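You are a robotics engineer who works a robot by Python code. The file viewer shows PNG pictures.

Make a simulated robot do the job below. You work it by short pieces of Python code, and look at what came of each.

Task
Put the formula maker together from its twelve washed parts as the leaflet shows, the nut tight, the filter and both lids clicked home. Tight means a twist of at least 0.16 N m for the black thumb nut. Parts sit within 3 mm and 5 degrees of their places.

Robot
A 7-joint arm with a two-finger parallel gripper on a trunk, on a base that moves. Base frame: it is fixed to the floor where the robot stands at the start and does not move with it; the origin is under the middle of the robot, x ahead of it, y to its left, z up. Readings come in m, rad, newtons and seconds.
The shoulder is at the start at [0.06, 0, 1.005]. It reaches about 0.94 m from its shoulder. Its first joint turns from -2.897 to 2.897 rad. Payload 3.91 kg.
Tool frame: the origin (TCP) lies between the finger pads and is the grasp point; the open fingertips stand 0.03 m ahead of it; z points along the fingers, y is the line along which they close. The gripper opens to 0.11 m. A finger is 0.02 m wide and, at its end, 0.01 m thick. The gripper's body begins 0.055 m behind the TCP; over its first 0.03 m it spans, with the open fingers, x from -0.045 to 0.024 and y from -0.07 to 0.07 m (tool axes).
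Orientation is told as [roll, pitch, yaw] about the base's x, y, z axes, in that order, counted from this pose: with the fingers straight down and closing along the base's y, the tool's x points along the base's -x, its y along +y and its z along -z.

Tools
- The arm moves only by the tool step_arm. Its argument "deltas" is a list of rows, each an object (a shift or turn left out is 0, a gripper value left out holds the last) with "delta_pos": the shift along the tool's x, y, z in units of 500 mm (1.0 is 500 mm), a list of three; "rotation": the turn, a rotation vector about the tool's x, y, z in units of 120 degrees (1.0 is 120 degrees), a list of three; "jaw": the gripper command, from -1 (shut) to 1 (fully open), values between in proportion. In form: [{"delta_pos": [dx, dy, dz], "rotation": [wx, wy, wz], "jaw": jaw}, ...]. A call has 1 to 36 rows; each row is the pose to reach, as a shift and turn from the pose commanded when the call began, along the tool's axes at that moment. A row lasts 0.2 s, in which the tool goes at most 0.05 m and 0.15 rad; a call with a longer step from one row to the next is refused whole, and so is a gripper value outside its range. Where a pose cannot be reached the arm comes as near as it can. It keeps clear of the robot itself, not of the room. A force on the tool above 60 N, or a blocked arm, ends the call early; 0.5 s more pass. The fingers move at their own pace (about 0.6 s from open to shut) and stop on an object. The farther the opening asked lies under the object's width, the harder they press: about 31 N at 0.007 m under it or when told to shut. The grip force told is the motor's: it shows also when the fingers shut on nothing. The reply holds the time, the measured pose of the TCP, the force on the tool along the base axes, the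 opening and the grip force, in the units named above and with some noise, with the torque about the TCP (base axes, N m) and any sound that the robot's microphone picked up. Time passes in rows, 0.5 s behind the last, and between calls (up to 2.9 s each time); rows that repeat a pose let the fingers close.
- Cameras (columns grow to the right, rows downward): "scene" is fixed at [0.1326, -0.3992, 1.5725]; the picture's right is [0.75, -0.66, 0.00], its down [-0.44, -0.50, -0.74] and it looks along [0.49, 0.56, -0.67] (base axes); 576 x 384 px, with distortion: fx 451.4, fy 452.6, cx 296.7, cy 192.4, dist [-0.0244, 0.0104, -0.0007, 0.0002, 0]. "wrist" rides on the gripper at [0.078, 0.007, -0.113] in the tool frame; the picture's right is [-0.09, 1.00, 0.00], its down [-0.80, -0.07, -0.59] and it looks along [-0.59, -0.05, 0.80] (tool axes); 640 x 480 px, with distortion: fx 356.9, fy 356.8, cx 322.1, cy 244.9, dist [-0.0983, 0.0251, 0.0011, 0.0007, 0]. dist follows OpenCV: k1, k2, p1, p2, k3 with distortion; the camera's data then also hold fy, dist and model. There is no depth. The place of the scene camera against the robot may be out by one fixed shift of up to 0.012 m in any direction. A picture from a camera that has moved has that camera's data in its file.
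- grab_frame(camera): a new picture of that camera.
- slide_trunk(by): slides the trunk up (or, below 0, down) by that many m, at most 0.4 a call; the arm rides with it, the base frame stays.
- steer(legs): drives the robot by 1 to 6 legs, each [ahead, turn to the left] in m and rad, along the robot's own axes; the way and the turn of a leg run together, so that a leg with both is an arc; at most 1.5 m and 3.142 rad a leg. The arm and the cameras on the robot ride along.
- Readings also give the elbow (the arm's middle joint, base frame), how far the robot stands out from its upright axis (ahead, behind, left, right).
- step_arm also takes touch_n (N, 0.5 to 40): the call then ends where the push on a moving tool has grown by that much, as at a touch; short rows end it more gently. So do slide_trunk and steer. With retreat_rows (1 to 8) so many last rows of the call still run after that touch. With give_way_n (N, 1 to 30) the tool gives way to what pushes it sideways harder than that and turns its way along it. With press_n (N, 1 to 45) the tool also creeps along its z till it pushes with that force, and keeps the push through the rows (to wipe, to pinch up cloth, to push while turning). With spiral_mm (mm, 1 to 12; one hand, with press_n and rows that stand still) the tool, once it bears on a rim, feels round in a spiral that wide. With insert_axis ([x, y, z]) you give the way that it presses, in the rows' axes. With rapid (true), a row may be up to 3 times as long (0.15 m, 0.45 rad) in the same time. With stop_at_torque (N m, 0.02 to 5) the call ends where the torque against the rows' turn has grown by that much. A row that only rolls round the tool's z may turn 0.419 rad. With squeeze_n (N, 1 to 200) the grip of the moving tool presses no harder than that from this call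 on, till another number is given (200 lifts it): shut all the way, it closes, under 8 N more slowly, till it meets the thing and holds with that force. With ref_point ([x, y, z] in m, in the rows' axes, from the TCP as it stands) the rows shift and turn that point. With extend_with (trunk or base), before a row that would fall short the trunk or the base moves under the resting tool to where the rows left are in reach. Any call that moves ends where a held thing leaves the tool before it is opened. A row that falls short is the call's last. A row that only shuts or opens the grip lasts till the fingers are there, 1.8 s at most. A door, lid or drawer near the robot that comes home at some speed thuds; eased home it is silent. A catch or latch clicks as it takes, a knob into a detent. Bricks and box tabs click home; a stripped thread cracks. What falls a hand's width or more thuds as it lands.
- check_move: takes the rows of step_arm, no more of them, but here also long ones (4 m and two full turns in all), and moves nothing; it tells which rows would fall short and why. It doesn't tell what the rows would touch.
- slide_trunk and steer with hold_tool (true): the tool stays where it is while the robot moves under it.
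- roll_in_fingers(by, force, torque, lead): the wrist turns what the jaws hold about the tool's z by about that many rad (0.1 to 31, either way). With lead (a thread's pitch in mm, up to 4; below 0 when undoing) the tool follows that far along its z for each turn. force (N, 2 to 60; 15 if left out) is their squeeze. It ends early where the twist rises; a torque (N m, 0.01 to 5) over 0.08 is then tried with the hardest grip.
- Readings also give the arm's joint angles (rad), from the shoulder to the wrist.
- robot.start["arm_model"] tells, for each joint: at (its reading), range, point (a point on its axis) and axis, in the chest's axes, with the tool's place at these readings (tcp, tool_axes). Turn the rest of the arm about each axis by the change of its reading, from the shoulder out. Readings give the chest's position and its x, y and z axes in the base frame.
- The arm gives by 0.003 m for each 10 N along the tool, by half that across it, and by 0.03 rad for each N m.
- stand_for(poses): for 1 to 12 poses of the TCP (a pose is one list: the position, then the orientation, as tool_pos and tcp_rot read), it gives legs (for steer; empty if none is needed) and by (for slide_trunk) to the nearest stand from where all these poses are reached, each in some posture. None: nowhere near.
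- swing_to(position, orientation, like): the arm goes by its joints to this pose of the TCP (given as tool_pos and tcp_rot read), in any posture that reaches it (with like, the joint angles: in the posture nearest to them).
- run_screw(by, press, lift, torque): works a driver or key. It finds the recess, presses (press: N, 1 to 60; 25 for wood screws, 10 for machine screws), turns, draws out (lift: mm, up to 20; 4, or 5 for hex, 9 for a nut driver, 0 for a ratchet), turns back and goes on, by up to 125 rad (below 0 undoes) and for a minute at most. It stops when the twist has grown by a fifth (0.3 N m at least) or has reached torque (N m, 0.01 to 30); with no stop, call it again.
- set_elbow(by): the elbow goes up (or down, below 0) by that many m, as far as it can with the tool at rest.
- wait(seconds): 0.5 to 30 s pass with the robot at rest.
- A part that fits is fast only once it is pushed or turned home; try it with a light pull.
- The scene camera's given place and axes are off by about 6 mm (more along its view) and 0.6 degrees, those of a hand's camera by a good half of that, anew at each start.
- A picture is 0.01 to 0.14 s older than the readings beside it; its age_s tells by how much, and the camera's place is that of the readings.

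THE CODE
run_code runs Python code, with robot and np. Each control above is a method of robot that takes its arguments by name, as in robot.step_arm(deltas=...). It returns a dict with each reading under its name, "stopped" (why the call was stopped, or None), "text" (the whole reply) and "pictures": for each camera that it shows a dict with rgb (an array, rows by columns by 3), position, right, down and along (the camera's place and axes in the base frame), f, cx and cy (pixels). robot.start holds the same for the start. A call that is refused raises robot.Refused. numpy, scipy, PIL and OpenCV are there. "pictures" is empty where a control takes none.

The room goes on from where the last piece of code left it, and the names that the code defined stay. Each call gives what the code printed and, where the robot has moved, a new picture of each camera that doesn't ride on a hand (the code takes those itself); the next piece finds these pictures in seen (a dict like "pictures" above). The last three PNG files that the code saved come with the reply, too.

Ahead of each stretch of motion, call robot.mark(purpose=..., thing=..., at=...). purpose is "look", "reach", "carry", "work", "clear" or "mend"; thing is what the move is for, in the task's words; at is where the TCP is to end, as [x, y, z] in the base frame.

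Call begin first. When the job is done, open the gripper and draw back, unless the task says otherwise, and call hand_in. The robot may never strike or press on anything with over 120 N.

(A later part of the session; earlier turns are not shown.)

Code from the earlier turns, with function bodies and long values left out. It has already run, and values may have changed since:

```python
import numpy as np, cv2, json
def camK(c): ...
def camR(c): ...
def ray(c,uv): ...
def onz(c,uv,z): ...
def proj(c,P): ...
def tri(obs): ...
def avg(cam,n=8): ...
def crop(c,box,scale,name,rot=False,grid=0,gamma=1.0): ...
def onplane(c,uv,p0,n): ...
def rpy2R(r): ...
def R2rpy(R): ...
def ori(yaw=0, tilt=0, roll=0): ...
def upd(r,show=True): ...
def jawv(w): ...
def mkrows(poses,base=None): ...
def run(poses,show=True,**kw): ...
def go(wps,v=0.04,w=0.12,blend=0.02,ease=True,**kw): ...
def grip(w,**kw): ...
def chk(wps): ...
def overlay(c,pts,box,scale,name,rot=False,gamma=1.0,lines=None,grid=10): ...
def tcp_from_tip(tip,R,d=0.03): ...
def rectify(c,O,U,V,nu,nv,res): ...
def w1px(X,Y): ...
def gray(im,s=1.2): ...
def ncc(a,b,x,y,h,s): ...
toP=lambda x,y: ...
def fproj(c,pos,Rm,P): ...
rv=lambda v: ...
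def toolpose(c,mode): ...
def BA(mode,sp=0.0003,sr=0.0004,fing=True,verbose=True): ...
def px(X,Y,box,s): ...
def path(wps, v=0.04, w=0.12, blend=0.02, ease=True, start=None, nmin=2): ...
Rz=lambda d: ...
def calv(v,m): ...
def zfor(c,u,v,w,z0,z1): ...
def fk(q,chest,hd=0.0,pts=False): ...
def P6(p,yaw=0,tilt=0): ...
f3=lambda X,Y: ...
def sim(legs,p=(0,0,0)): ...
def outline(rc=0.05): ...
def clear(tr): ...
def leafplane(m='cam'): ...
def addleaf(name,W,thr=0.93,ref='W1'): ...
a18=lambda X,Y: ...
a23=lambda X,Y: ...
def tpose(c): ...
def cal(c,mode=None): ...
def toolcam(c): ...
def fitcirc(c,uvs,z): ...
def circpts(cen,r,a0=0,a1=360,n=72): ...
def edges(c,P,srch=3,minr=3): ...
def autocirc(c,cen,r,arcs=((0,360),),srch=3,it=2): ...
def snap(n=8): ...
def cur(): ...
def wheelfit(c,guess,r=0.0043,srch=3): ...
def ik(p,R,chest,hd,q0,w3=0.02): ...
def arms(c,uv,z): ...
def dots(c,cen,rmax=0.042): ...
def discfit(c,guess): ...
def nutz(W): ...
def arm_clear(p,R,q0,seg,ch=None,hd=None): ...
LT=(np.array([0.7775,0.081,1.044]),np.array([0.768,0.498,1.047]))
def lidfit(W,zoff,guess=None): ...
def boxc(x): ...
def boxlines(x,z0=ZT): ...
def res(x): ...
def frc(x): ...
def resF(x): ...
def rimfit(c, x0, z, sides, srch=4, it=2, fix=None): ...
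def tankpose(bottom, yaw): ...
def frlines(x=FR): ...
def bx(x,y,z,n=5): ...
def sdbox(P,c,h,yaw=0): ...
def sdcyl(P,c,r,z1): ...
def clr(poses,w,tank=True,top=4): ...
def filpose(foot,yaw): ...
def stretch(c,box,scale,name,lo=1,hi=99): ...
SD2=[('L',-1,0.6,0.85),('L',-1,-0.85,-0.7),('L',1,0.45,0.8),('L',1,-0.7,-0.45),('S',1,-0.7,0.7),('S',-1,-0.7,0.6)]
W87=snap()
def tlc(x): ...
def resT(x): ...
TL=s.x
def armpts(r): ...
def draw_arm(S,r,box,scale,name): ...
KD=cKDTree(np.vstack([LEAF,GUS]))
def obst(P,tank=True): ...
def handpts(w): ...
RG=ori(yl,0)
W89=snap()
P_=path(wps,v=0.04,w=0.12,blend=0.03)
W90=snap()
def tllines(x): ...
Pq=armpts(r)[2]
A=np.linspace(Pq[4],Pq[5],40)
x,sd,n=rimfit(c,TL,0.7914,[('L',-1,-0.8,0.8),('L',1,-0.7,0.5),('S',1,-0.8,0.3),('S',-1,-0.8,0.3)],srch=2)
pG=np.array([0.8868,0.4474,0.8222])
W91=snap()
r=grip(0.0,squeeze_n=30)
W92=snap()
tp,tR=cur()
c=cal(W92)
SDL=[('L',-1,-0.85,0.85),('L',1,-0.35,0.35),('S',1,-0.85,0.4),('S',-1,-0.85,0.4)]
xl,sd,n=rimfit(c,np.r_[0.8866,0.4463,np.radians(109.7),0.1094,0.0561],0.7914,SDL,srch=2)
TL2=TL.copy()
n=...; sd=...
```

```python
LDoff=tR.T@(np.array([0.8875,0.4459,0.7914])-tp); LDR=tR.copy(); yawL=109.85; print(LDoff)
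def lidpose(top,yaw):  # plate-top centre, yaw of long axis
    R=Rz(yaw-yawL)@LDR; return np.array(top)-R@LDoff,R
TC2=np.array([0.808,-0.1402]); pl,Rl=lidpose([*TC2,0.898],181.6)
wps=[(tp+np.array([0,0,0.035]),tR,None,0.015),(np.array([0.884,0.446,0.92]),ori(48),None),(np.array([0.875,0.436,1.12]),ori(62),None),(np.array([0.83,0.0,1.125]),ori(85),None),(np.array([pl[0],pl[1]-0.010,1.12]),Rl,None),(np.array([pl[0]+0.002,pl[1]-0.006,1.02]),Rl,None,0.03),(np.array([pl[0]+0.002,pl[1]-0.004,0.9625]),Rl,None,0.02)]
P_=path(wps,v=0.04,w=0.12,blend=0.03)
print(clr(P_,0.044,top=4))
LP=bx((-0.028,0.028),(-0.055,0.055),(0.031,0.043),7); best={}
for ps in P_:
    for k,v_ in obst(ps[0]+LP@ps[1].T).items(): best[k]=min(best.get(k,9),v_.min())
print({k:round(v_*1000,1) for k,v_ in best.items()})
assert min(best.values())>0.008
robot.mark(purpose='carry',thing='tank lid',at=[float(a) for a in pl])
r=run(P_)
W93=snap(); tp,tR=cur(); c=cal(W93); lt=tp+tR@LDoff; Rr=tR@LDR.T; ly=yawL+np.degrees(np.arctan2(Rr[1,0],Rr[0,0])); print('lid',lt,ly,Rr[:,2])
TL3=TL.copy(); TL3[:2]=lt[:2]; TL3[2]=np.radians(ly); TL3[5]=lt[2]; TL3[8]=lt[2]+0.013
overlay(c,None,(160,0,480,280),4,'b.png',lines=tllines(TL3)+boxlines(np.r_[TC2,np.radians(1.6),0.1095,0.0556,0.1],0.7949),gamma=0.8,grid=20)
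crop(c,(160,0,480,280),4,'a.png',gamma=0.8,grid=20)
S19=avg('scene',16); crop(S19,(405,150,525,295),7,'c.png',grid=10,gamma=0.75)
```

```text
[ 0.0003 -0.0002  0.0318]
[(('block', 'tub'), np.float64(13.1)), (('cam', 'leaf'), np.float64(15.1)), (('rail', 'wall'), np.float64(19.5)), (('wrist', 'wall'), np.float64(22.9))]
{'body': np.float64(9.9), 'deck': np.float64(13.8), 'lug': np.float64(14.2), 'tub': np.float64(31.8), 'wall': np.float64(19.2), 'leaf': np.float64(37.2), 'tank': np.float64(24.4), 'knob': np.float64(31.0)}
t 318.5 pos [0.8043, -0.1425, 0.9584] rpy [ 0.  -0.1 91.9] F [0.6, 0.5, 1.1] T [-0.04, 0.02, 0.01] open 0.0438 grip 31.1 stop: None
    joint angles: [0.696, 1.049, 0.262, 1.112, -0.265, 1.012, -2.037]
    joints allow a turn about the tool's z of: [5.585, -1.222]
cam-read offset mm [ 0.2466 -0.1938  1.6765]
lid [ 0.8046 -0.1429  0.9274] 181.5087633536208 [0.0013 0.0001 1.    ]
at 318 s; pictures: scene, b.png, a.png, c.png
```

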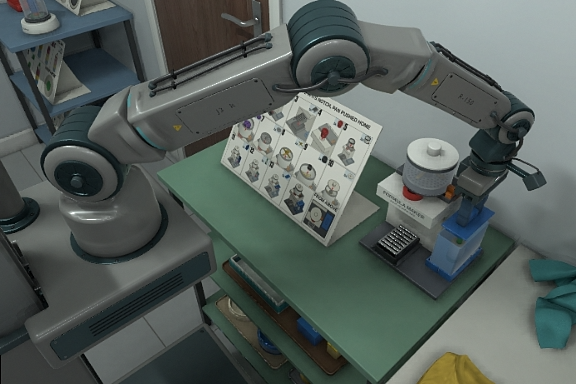

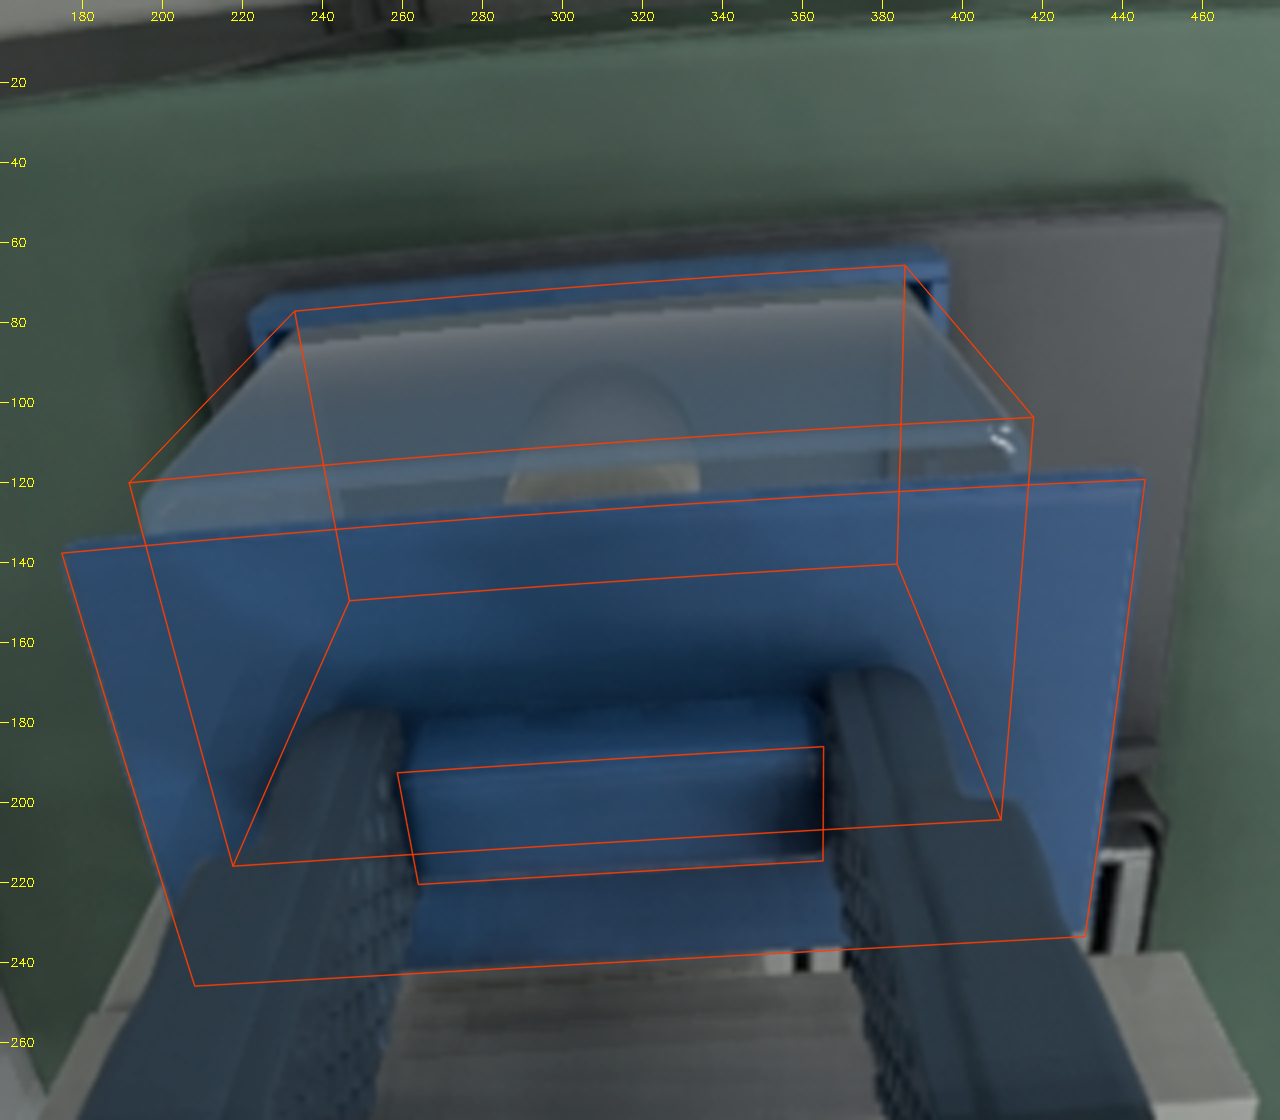

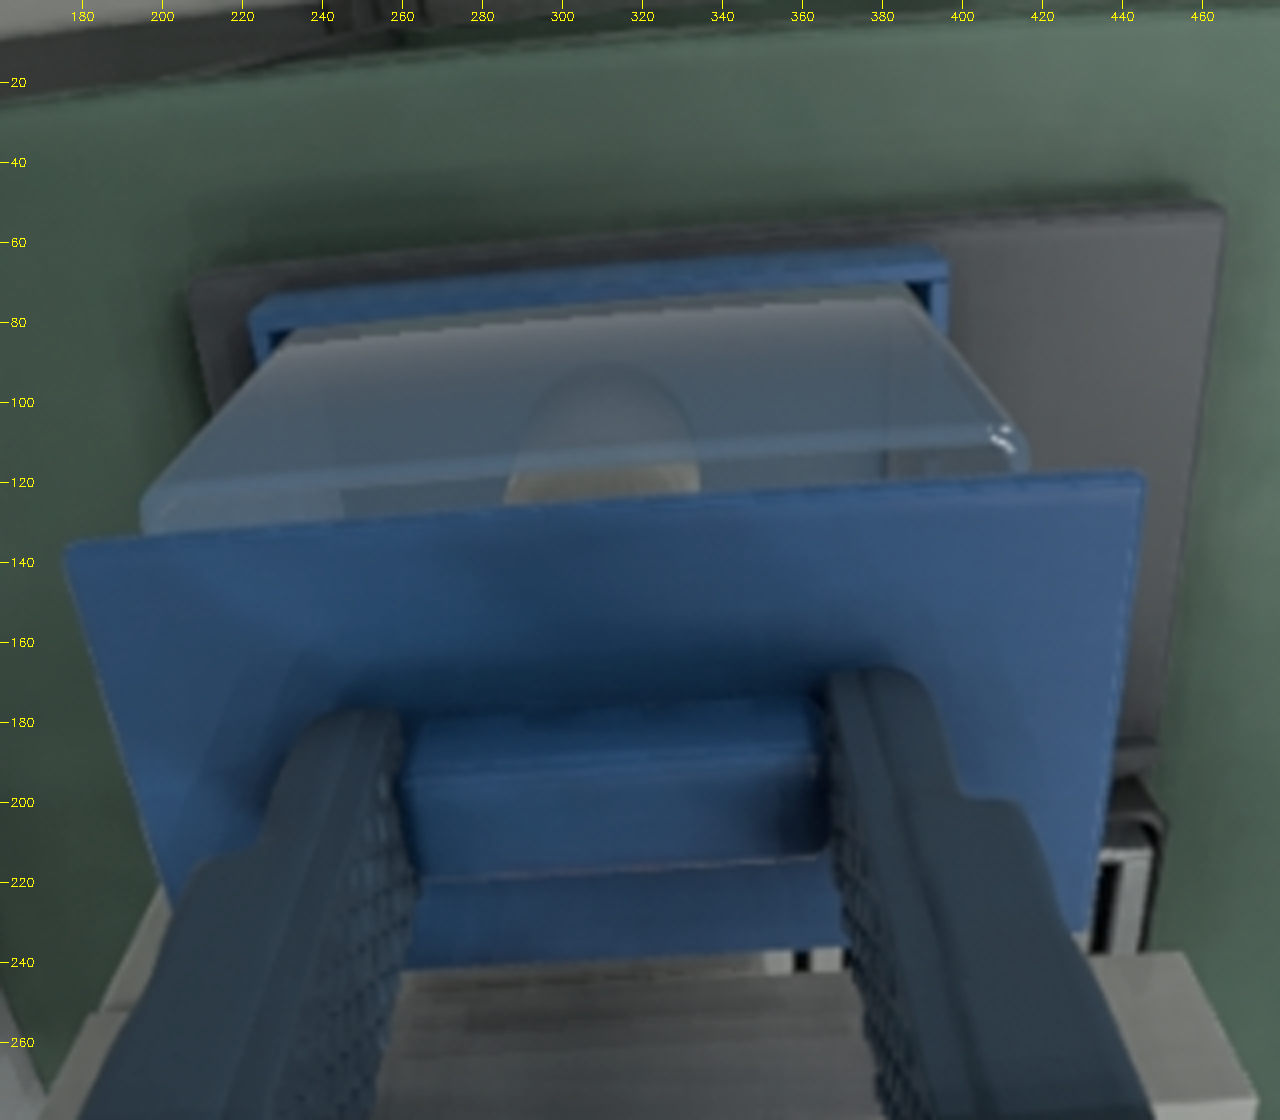

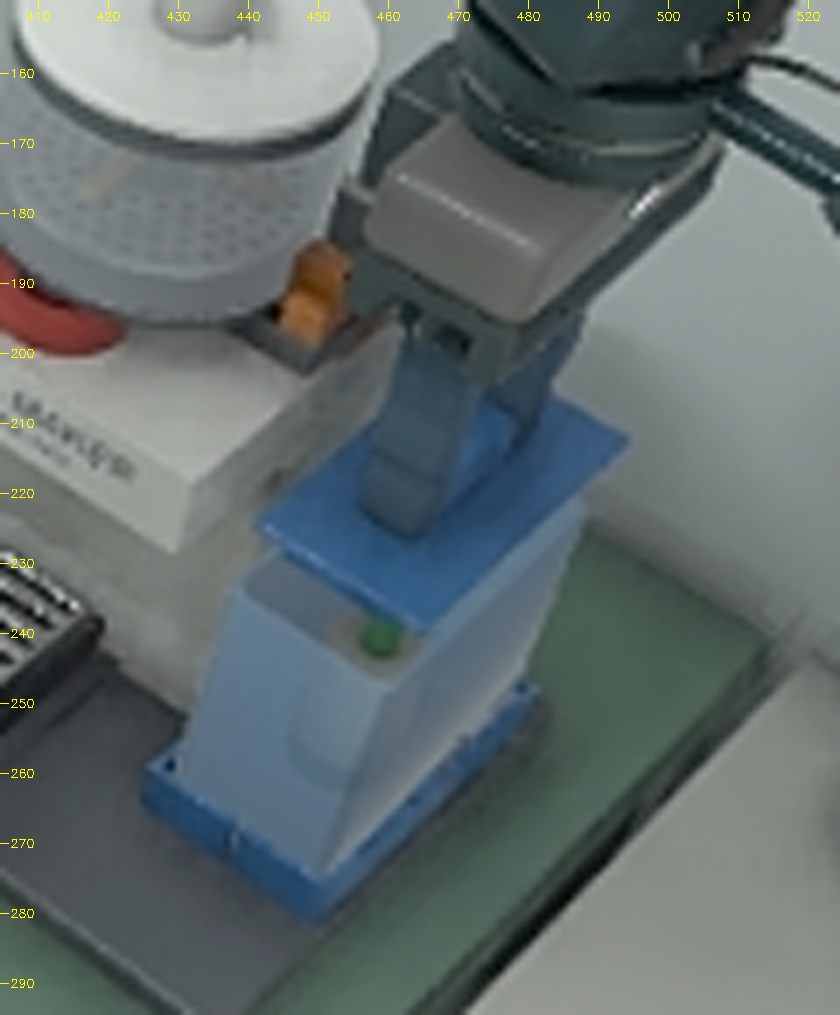

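```python
B=boxc(np.r_[TC2[0],TC2[1]+0.0005,np.radians(1.6),0.1095-0.005,0.0556-0.005,0.1])
P=np.array([B(t,1,1,0.7949) for t in np.r_[np.linspace(-0.85,-0.3,12),np.linspace(0.3,0.85,12)]]); E=edges(c,P,2,minr=1); Q=np.array([onz(c,e,0.8949) for e in E]); k=np.polyfit(Q[:,0]-0.808,Q[:,1],1); print('inner edge yaw',np.degrees(k[0]),'centre y',k[1]+0.0253,len(Q))
print('ends',onz(c,(194.4,128),0.8949),onz(c,(416.7,113),0.8949))
print('filter body',autocirc(c,np.r_[TC2,0.7978+0.0508],0.016,arcs=((205,235),(305,335)),srch=2)[:3])
TC3=np.array([0.8079,-0.1397]); yawT=181.6
pl,Rl=lidpose([*TC3,0.895+0.0106+0.004],yawT)
r=go([(pl+np.array([0,0,0.008]),Rl,None),(pl,Rl,None)],v=0.005,blend=0.003)
def lidview(W):
    tp,tR=tpose(W); c=cal(W); lt=tp+tR@LDoff; Rr=tR@LDR.T; ly=yawL+np.degrees(np.arctan2(Rr[1,0],Rr[0,0])); print('lid',lt,ly,Rr[:,2])
    T=TL.copy(); T[:2]=lt[:2]; T[2]=np.radians(ly); T[5]=lt[2]; T[8]=lt[2]+0.013
    overlay(c,None,(160,60,480,260),4,'b.png',lines=tllines(T)+boxlines(np.r_[TC3,np.radians(1.6),0.1095,0.0556,0.1],0.7949),gamma=0.8,grid=20)
    crop(c,(160,60,480,260),4,'a.png',gamma=0.8,grid=20); return lt
W94=snap(); lt=lidview(W94)
S20=avg('scene',16); crop(S20,(425,170,515,270),9,'c.png',grid=10,gamma=0.75)
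```

```text
inner edge yaw 1.6984647466260443 centre y -0.1396925142120254 24
ends [ 0.8631 -0.1625  0.8949] [ 0.7541 -0.1651  0.8949]
filter body (array([ 0.8073, -0.1412,  0.8486]), np.float64(0.01660736119198775), np.float64(0.00045813303729903593))
t 319.8 pos [0.8076, -0.1407, 0.9425] rpy [ 0.  -0.1 91.9] F [-0.2, -0.2, 0.2] T [0.0, -0.01, -0.01] open 0.0438 grip 30.7 stop: None
    joint angles: [0.688, 1.079, 0.258, 1.101, -0.269, 0.993, -2.03]
    joints allow a turn about the tool's z of: [5.585, -1.222]
cam-read offset mm [0.0867 1.1249 0.5911]
lid [ 0.8078 -0.1404  0.9109] 181.5021761596999 [ 0.0012 -0.      1.    ]
at 320 s; pictures: scene, b.png, a.png, c.png
```

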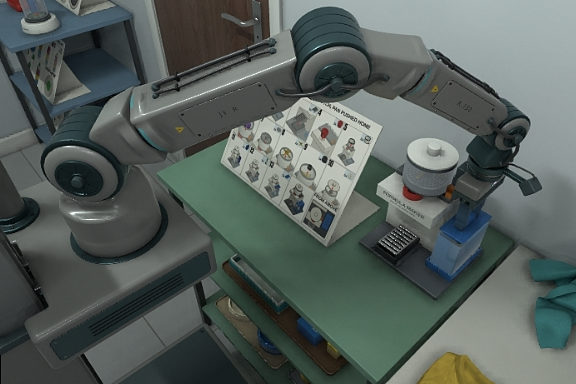

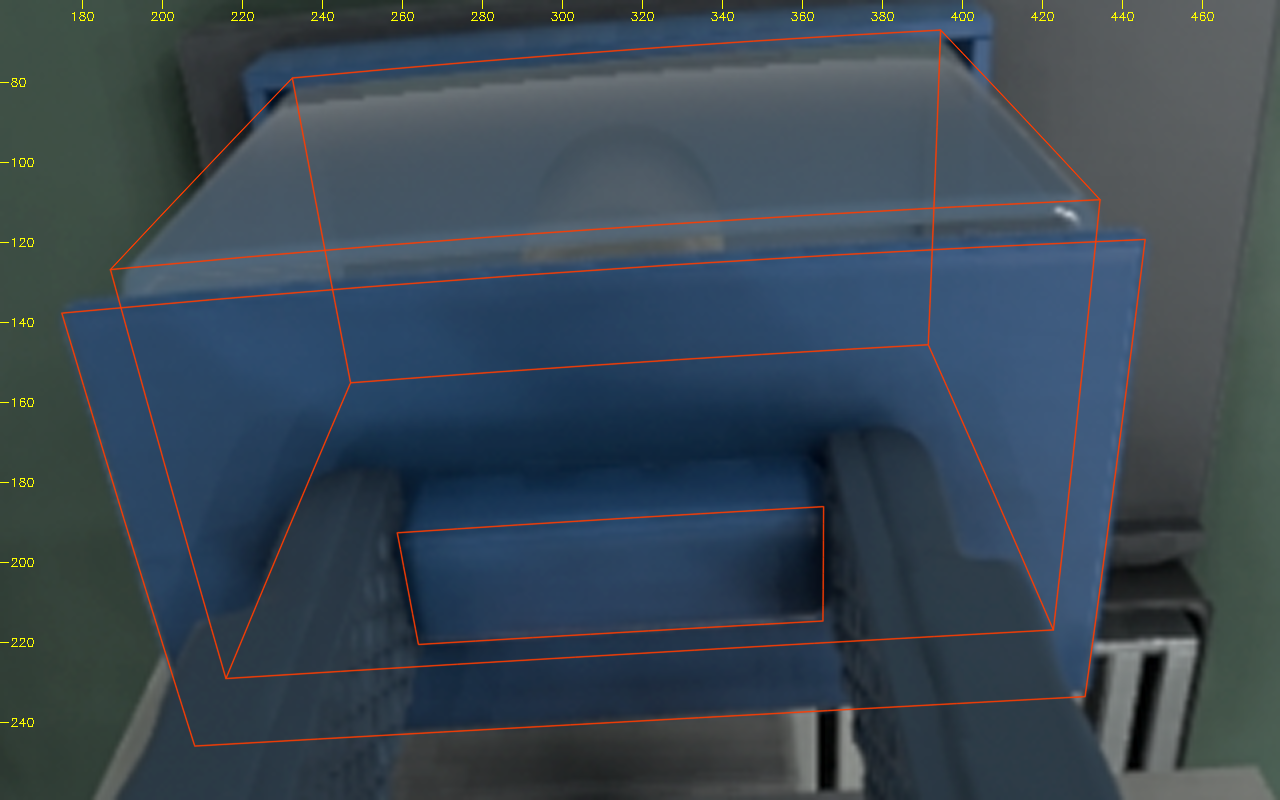

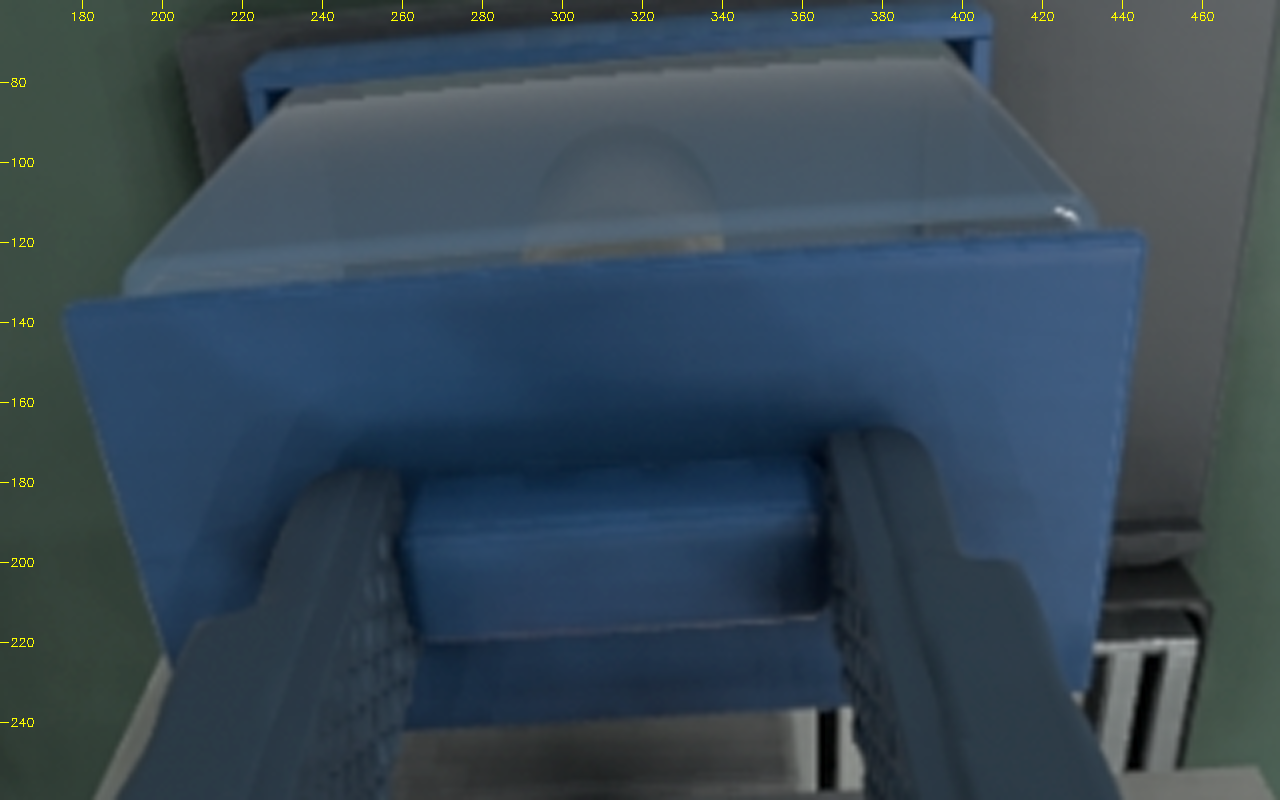

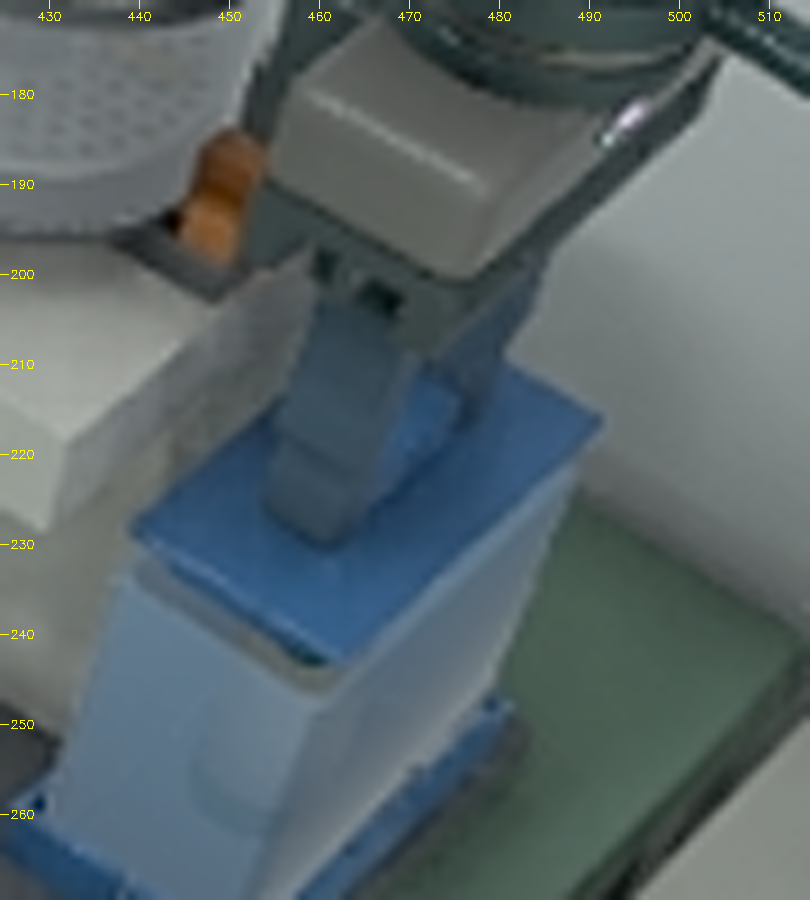

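```python
tp,tR=cur()
r=go([(tp+np.array([0,0.0005,-0.004]),tR,None),(tp+np.array([0,0.0005,0.8955-lt[2]]),tR,None)],v=0.003,blend=0.001,touch_n=3)
W95=snap(); lt=lidview(W95)
S21=avg('scene',16); crop(S21,(425,170,515,270),9,'c.png',grid=10,gamma=0.75)
```

```text
t 321.4 pos [0.8062, -0.1394, 0.9361] rpy [ 0.  -0.1 91.9] F [0.4, -0.6, 1.1] T [0.0, 0.06, 0.0] open 0.0438 grip 30.5 stop: stopped in row 5: the force on the tool changed by as much as was asked; the commanded pose now lies on the row's line, as far along as the tool got
    joint angles: [0.686, 1.086, 0.257, 1.107, -0.271, 0.981, -2.028]
    joints allow a turn about the tool's z of: [5.585, -1.222]
    stopped in row 5: the force on the tool changed by as much as was asked; the commanded pose now lies on the row's line, as far along as the tool got
cam-read offset mm [0.5342 0.161  0.5481]
lid [ 0.8066 -0.1396  0.9045] 181.52095897923658 [0.0007 0.0003 1.    ]
at 321 s; pictures: scene, b.png, a.png, c.png
```

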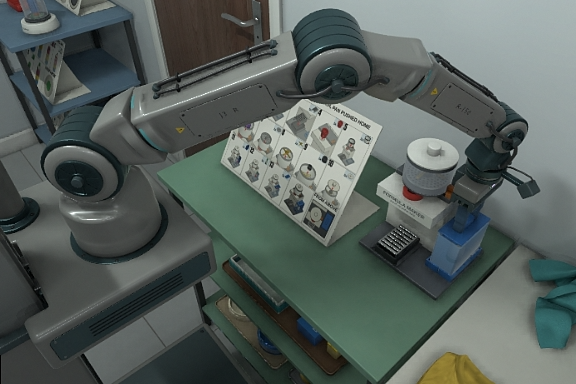

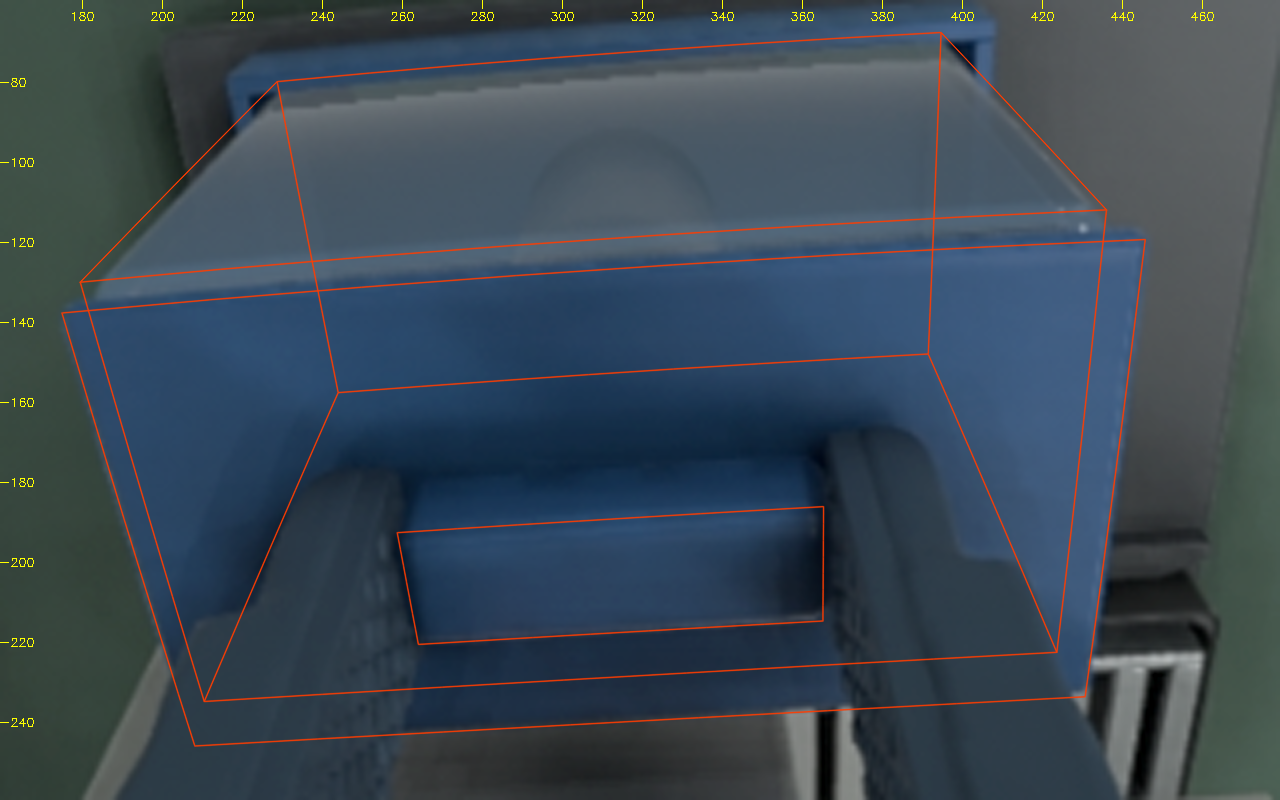

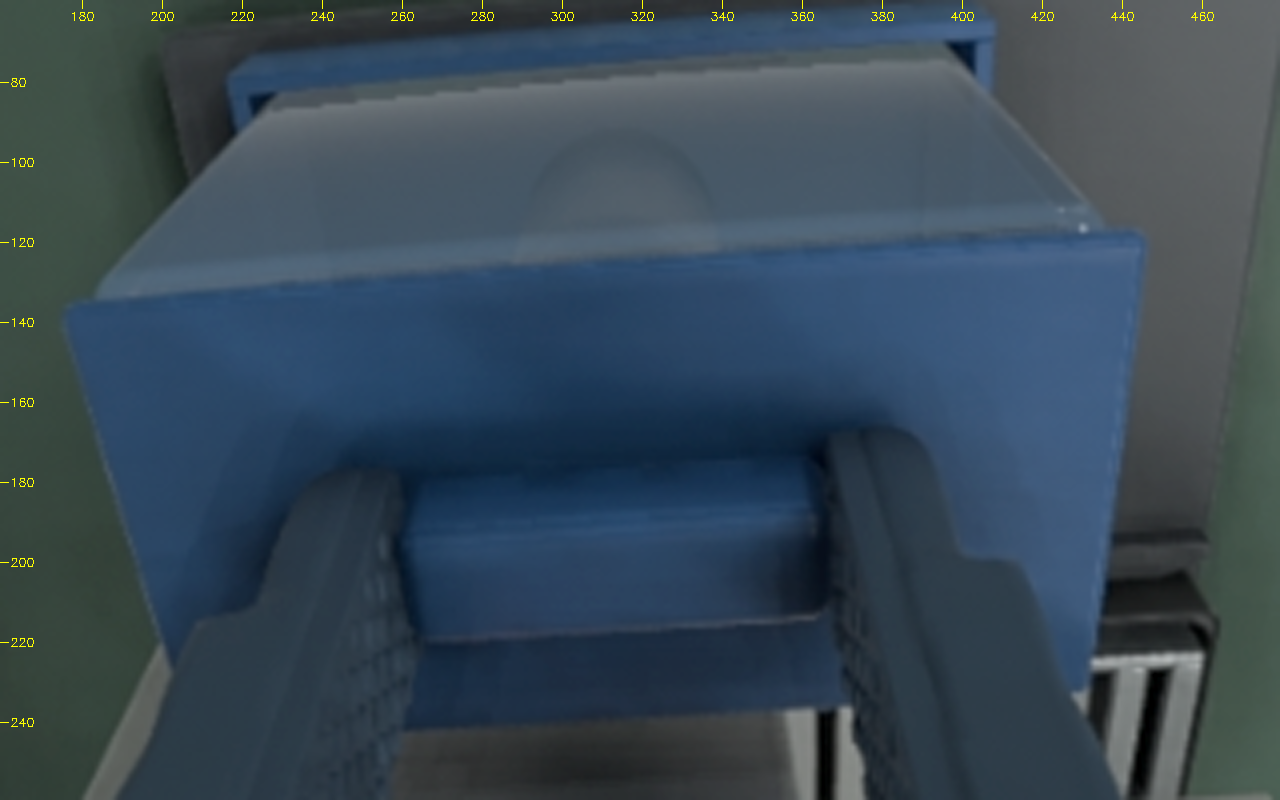

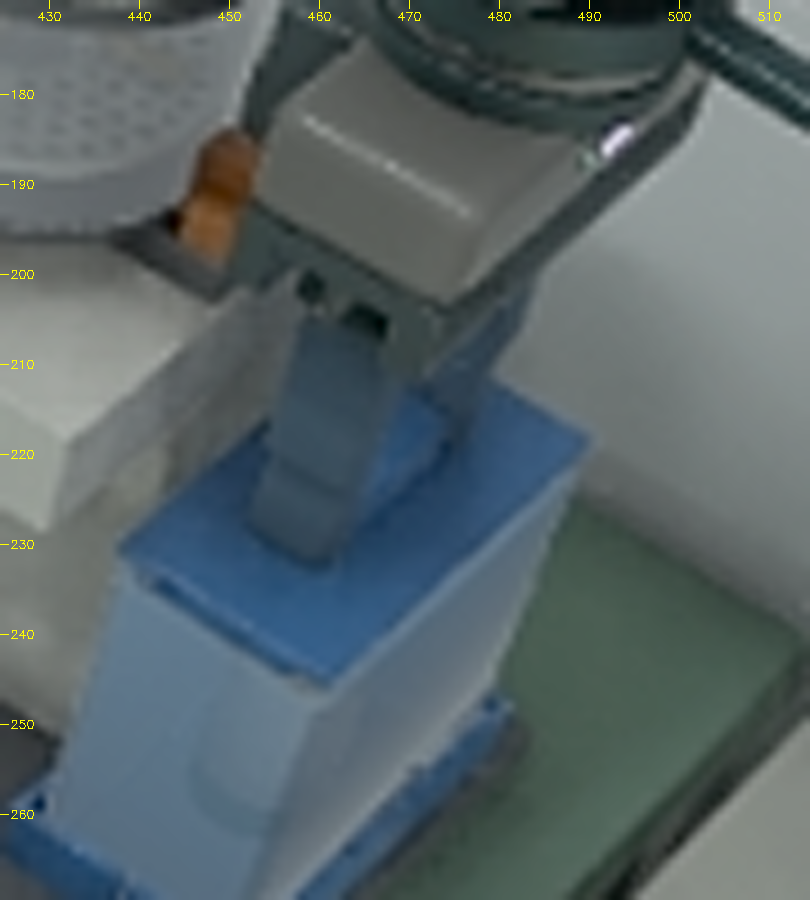

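```python
tp,tR=cur()
poses=[(tp+np.array([0.0014,0,0.0006]),tR,None),(tp+np.array([0.0016,0,0.0003]),tR,None)]+[(tp+np.array([0.0016,0,-0.002*k]),tR,None) for k in range(1,6)]
r=run(poses,touch_n=3)
W96=snap(); lt=lidview(W96)
S22=avg('scene',16); crop(S22,(425,170,515,270),9,'c.png',grid=10,gamma=0.75)
```

```text
t 322.7 pos [0.8077, -0.1399, 0.9362] rpy [-0.1 -0.1 91.9] F [-0.7, 0.0, 1.3] T [0.01, -0.09, 0.0] open 0.0438 grip 30.9 stop: stopped in row 4: the force on the tool changed by as much as was asked; the commanded pose now lies on the row's line, as far along as the tool got
    joint angles: [0.684, 1.089, 0.257, 1.101, -0.271, 0.983, -2.026]
    joints allow a turn about the tool's z of: [5.585, -1.222]
    stopped in row 4: the force on the tool changed by as much as was asked; the commanded pose now lies on the row's line, as far along as the tool got
cam-read offset mm [-0.486   2.344  -1.0485]
lid [ 0.8077 -0.139   0.9038] 181.4951592092515 [-0.0016  0.0003  1.    ]
at 323 s; pictures: scene, b.png, a.png, c.png
```

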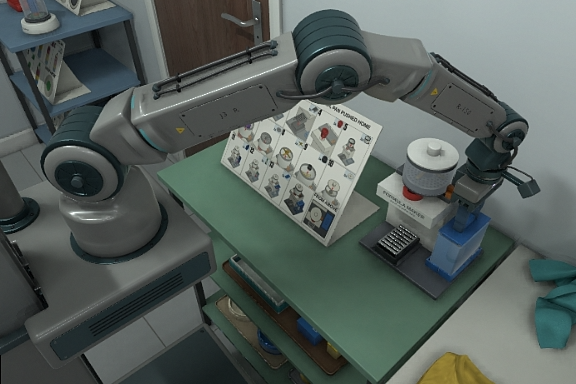

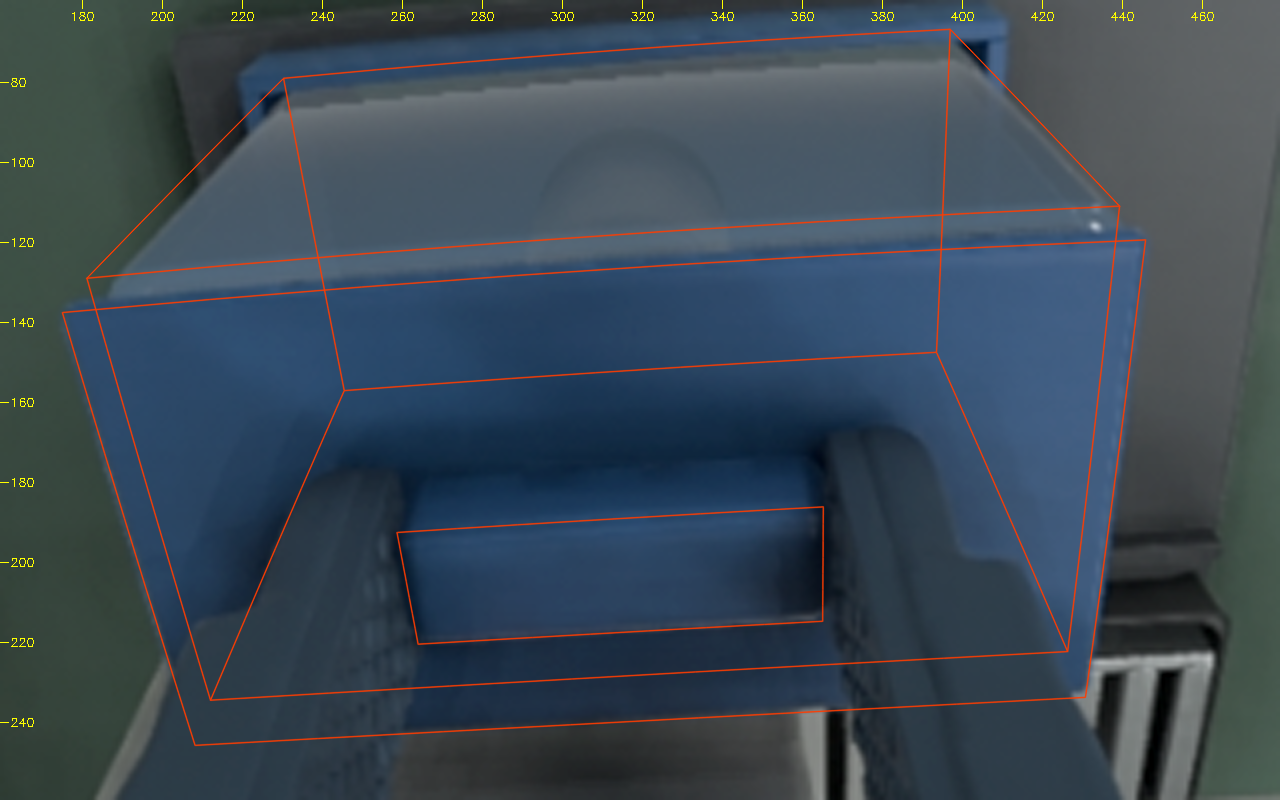

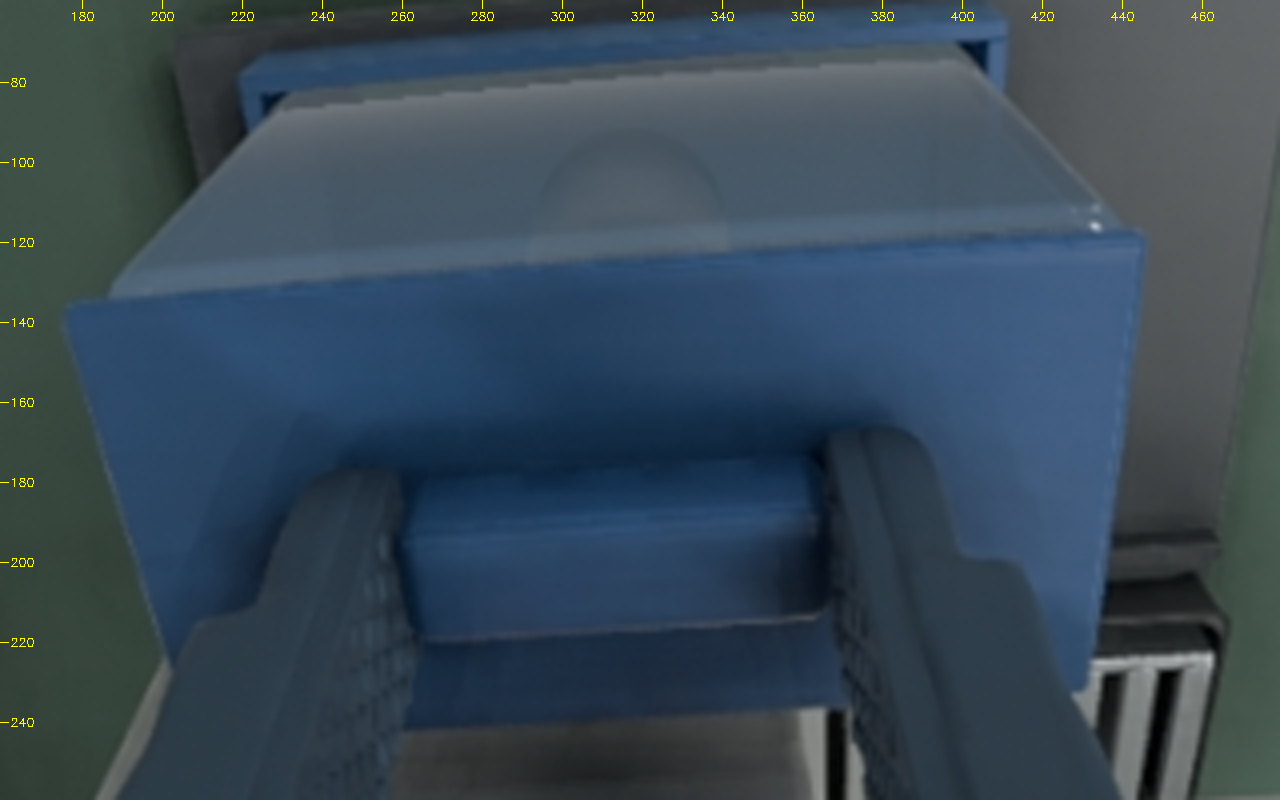

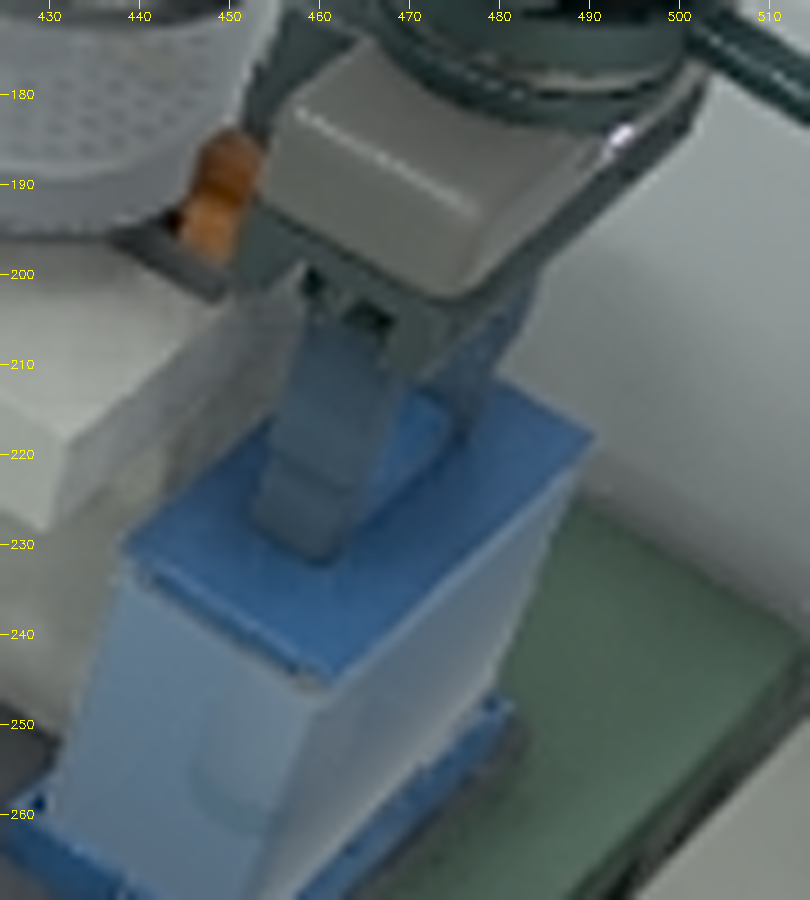

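```python
tp,tR=cur()
poses=[(tp+np.array([-0.0009,0,0.0005]),tR,None),(tp+np.array([-0.0009,0,0.0002]),tR,None)]+[(tp+np.array([-0.0009,0,-0.002*k]),tR,None) for k in range(1,7)]
r=run(poses,touch_n=5)
W97=snap(); lt=lidview(W97)
S23=avg('scene',16); crop(S23,(425,170,515,270),9,'c.png',grid=10,gamma=0.75)
```

```text
t 324.8 pos [0.8077, -0.1398, 0.931] rpy [ 0.  -0.1 91.9] F [0.4, -0.4, 1.6] T [-0.02, 0.02, -0.01] open 0.0438 grip 30.7 stop: stopped in row 8: the force on the tool changed by as much as was asked; the commanded pose now lies on the row's line, as far along as the tool got
    joint angles: [0.686, 1.098, 0.255, 1.1, -0.272, 0.976, -2.026]
    joints allow a turn about the tool's z of: [5.585, -1.222]
    stopped in row 8: the force on the tool changed by as much as was asked; the commanded pose now lies on the row's line, as far along as the tool got
cam-read offset mm [0.5794 0.9243 0.3942]
lid [ 0.8082 -0.1396  0.8993] 181.48611195904053 [ 0.001 -0.     1.   ]
at 325 s; pictures: scene, b.png, a.png, c.png
```

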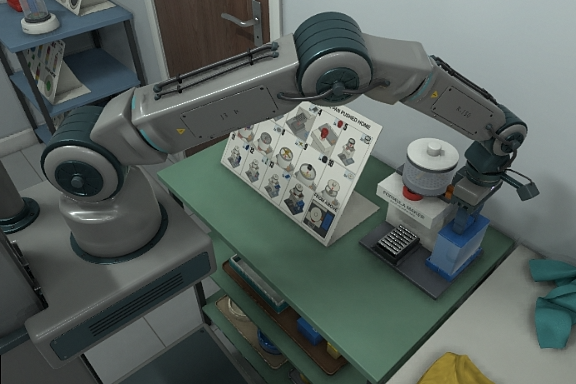

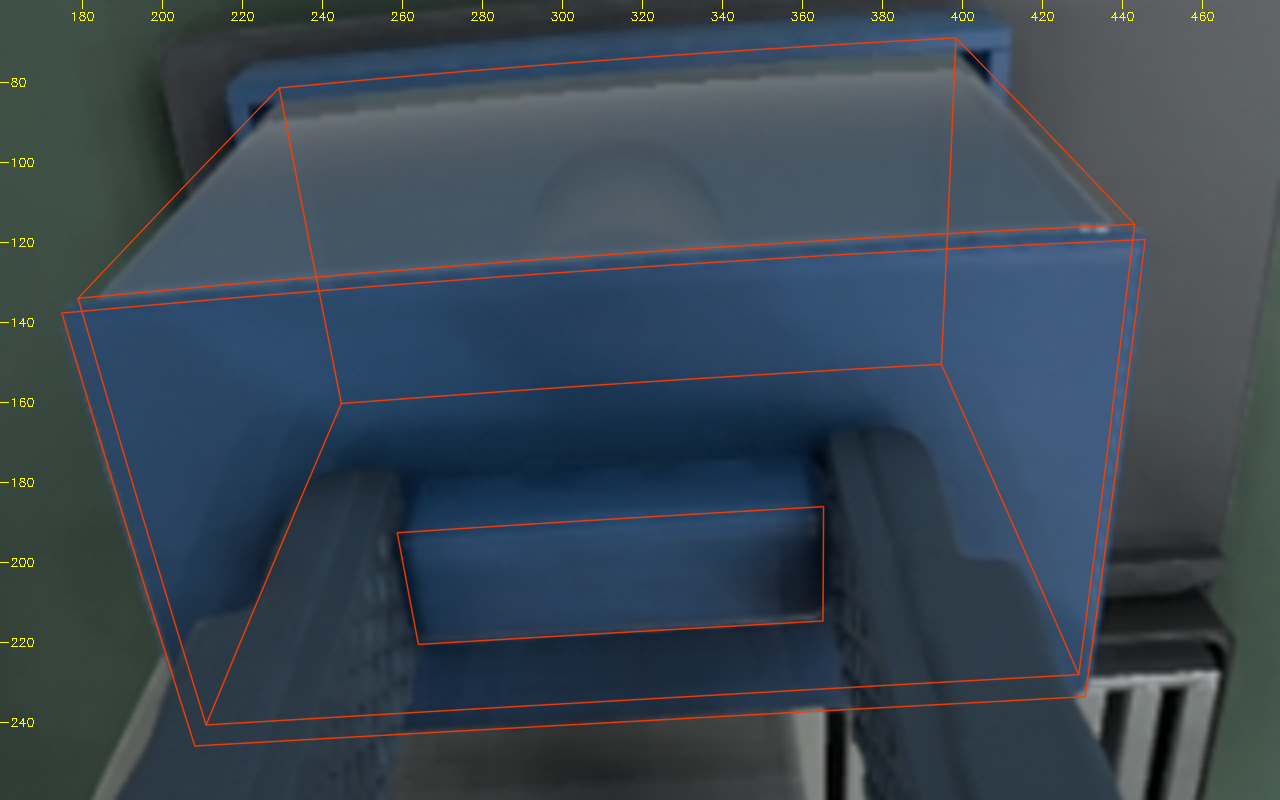

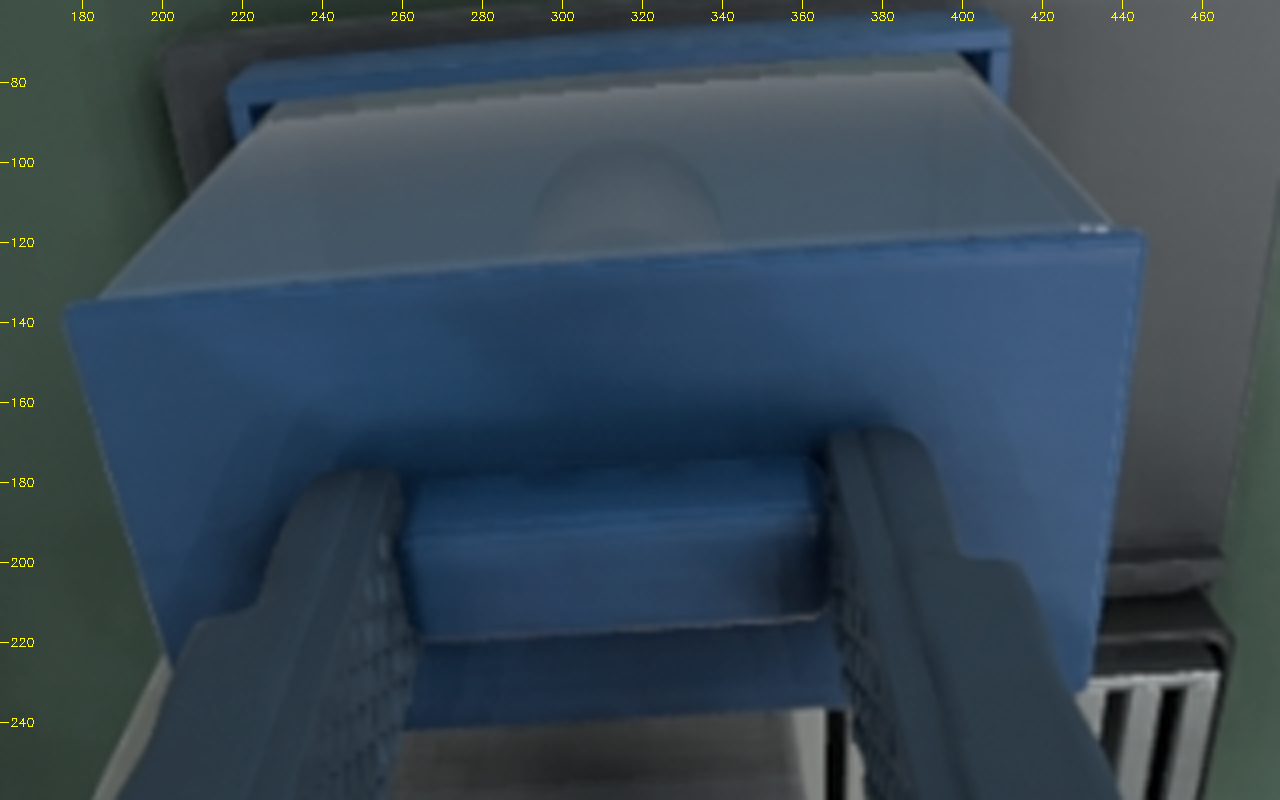

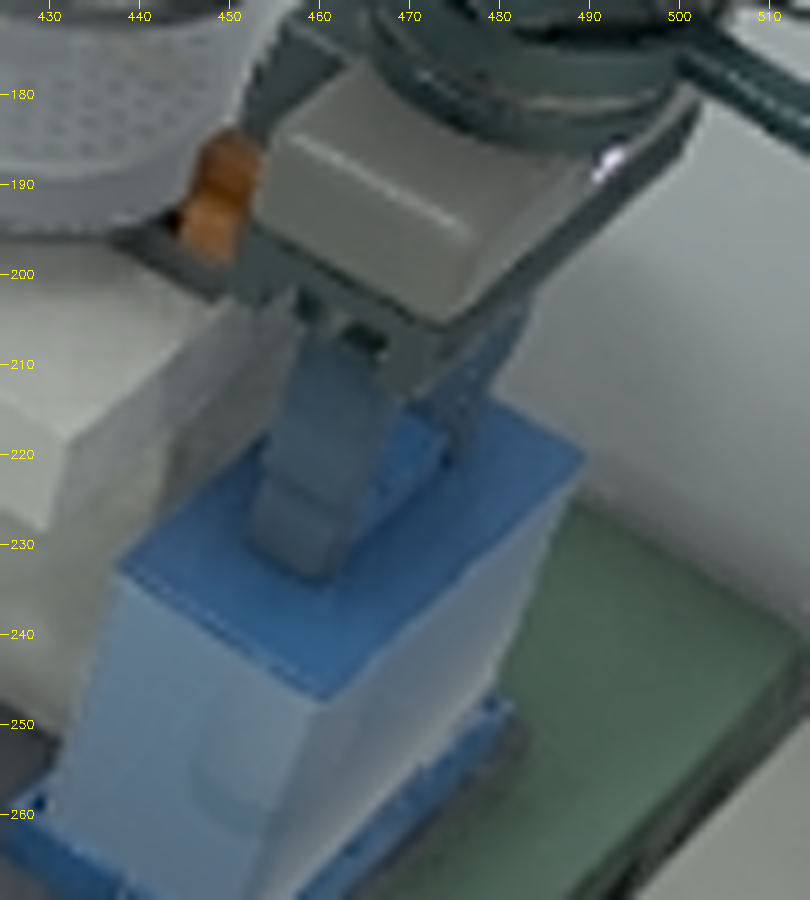

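```python
tp,tR=cur()
robot.mark(purpose='work',thing='tank lid',at=[float(tp[0]),float(tp[1]),float(tp[2]-0.0015)])
r=run([(tp+np.array([-0.0003,0,-0.002*k]),tR,None) for k in range(1,9)],touch_n=17)
W98=snap(); lt=lidview(W98)
S24=avg('scene',16); crop(S24,(425,170,515,270),9,'c.png',grid=10,gamma=0.75)
```

```text
t 326.7 pos [0.8073, -0.1394, 0.9285] rpy [ 0.1 -0.1 92. ] F [0.0, -0.4, 4.0] T [0.0, 0.02, 0.01] open 0.0438 grip 30.8 stop: stopped in row 7: the force on the tool changed by as much as was asked; the commanded pose now lies on the row's line, as far along as the tool got
    joint angles: [0.684, 1.1, 0.255, 1.098, -0.274, 0.976, -2.026]
    joints allow a turn about the tool's z of: [5.585, -1.222]
    heard: snap
    stopped in row 7: the force on the tool changed by as much as was asked; the commanded pose now lies on the row's line, as far along as the tool got
cam-read offset mm [-0.1372  0.0227  0.9186]
lid [ 0.8074 -0.1397  0.8971] 181.55449244890406 [0.002  0.0005 1.    ]
at 327 s; pictures: scene, b.png, a.png, c.png
```

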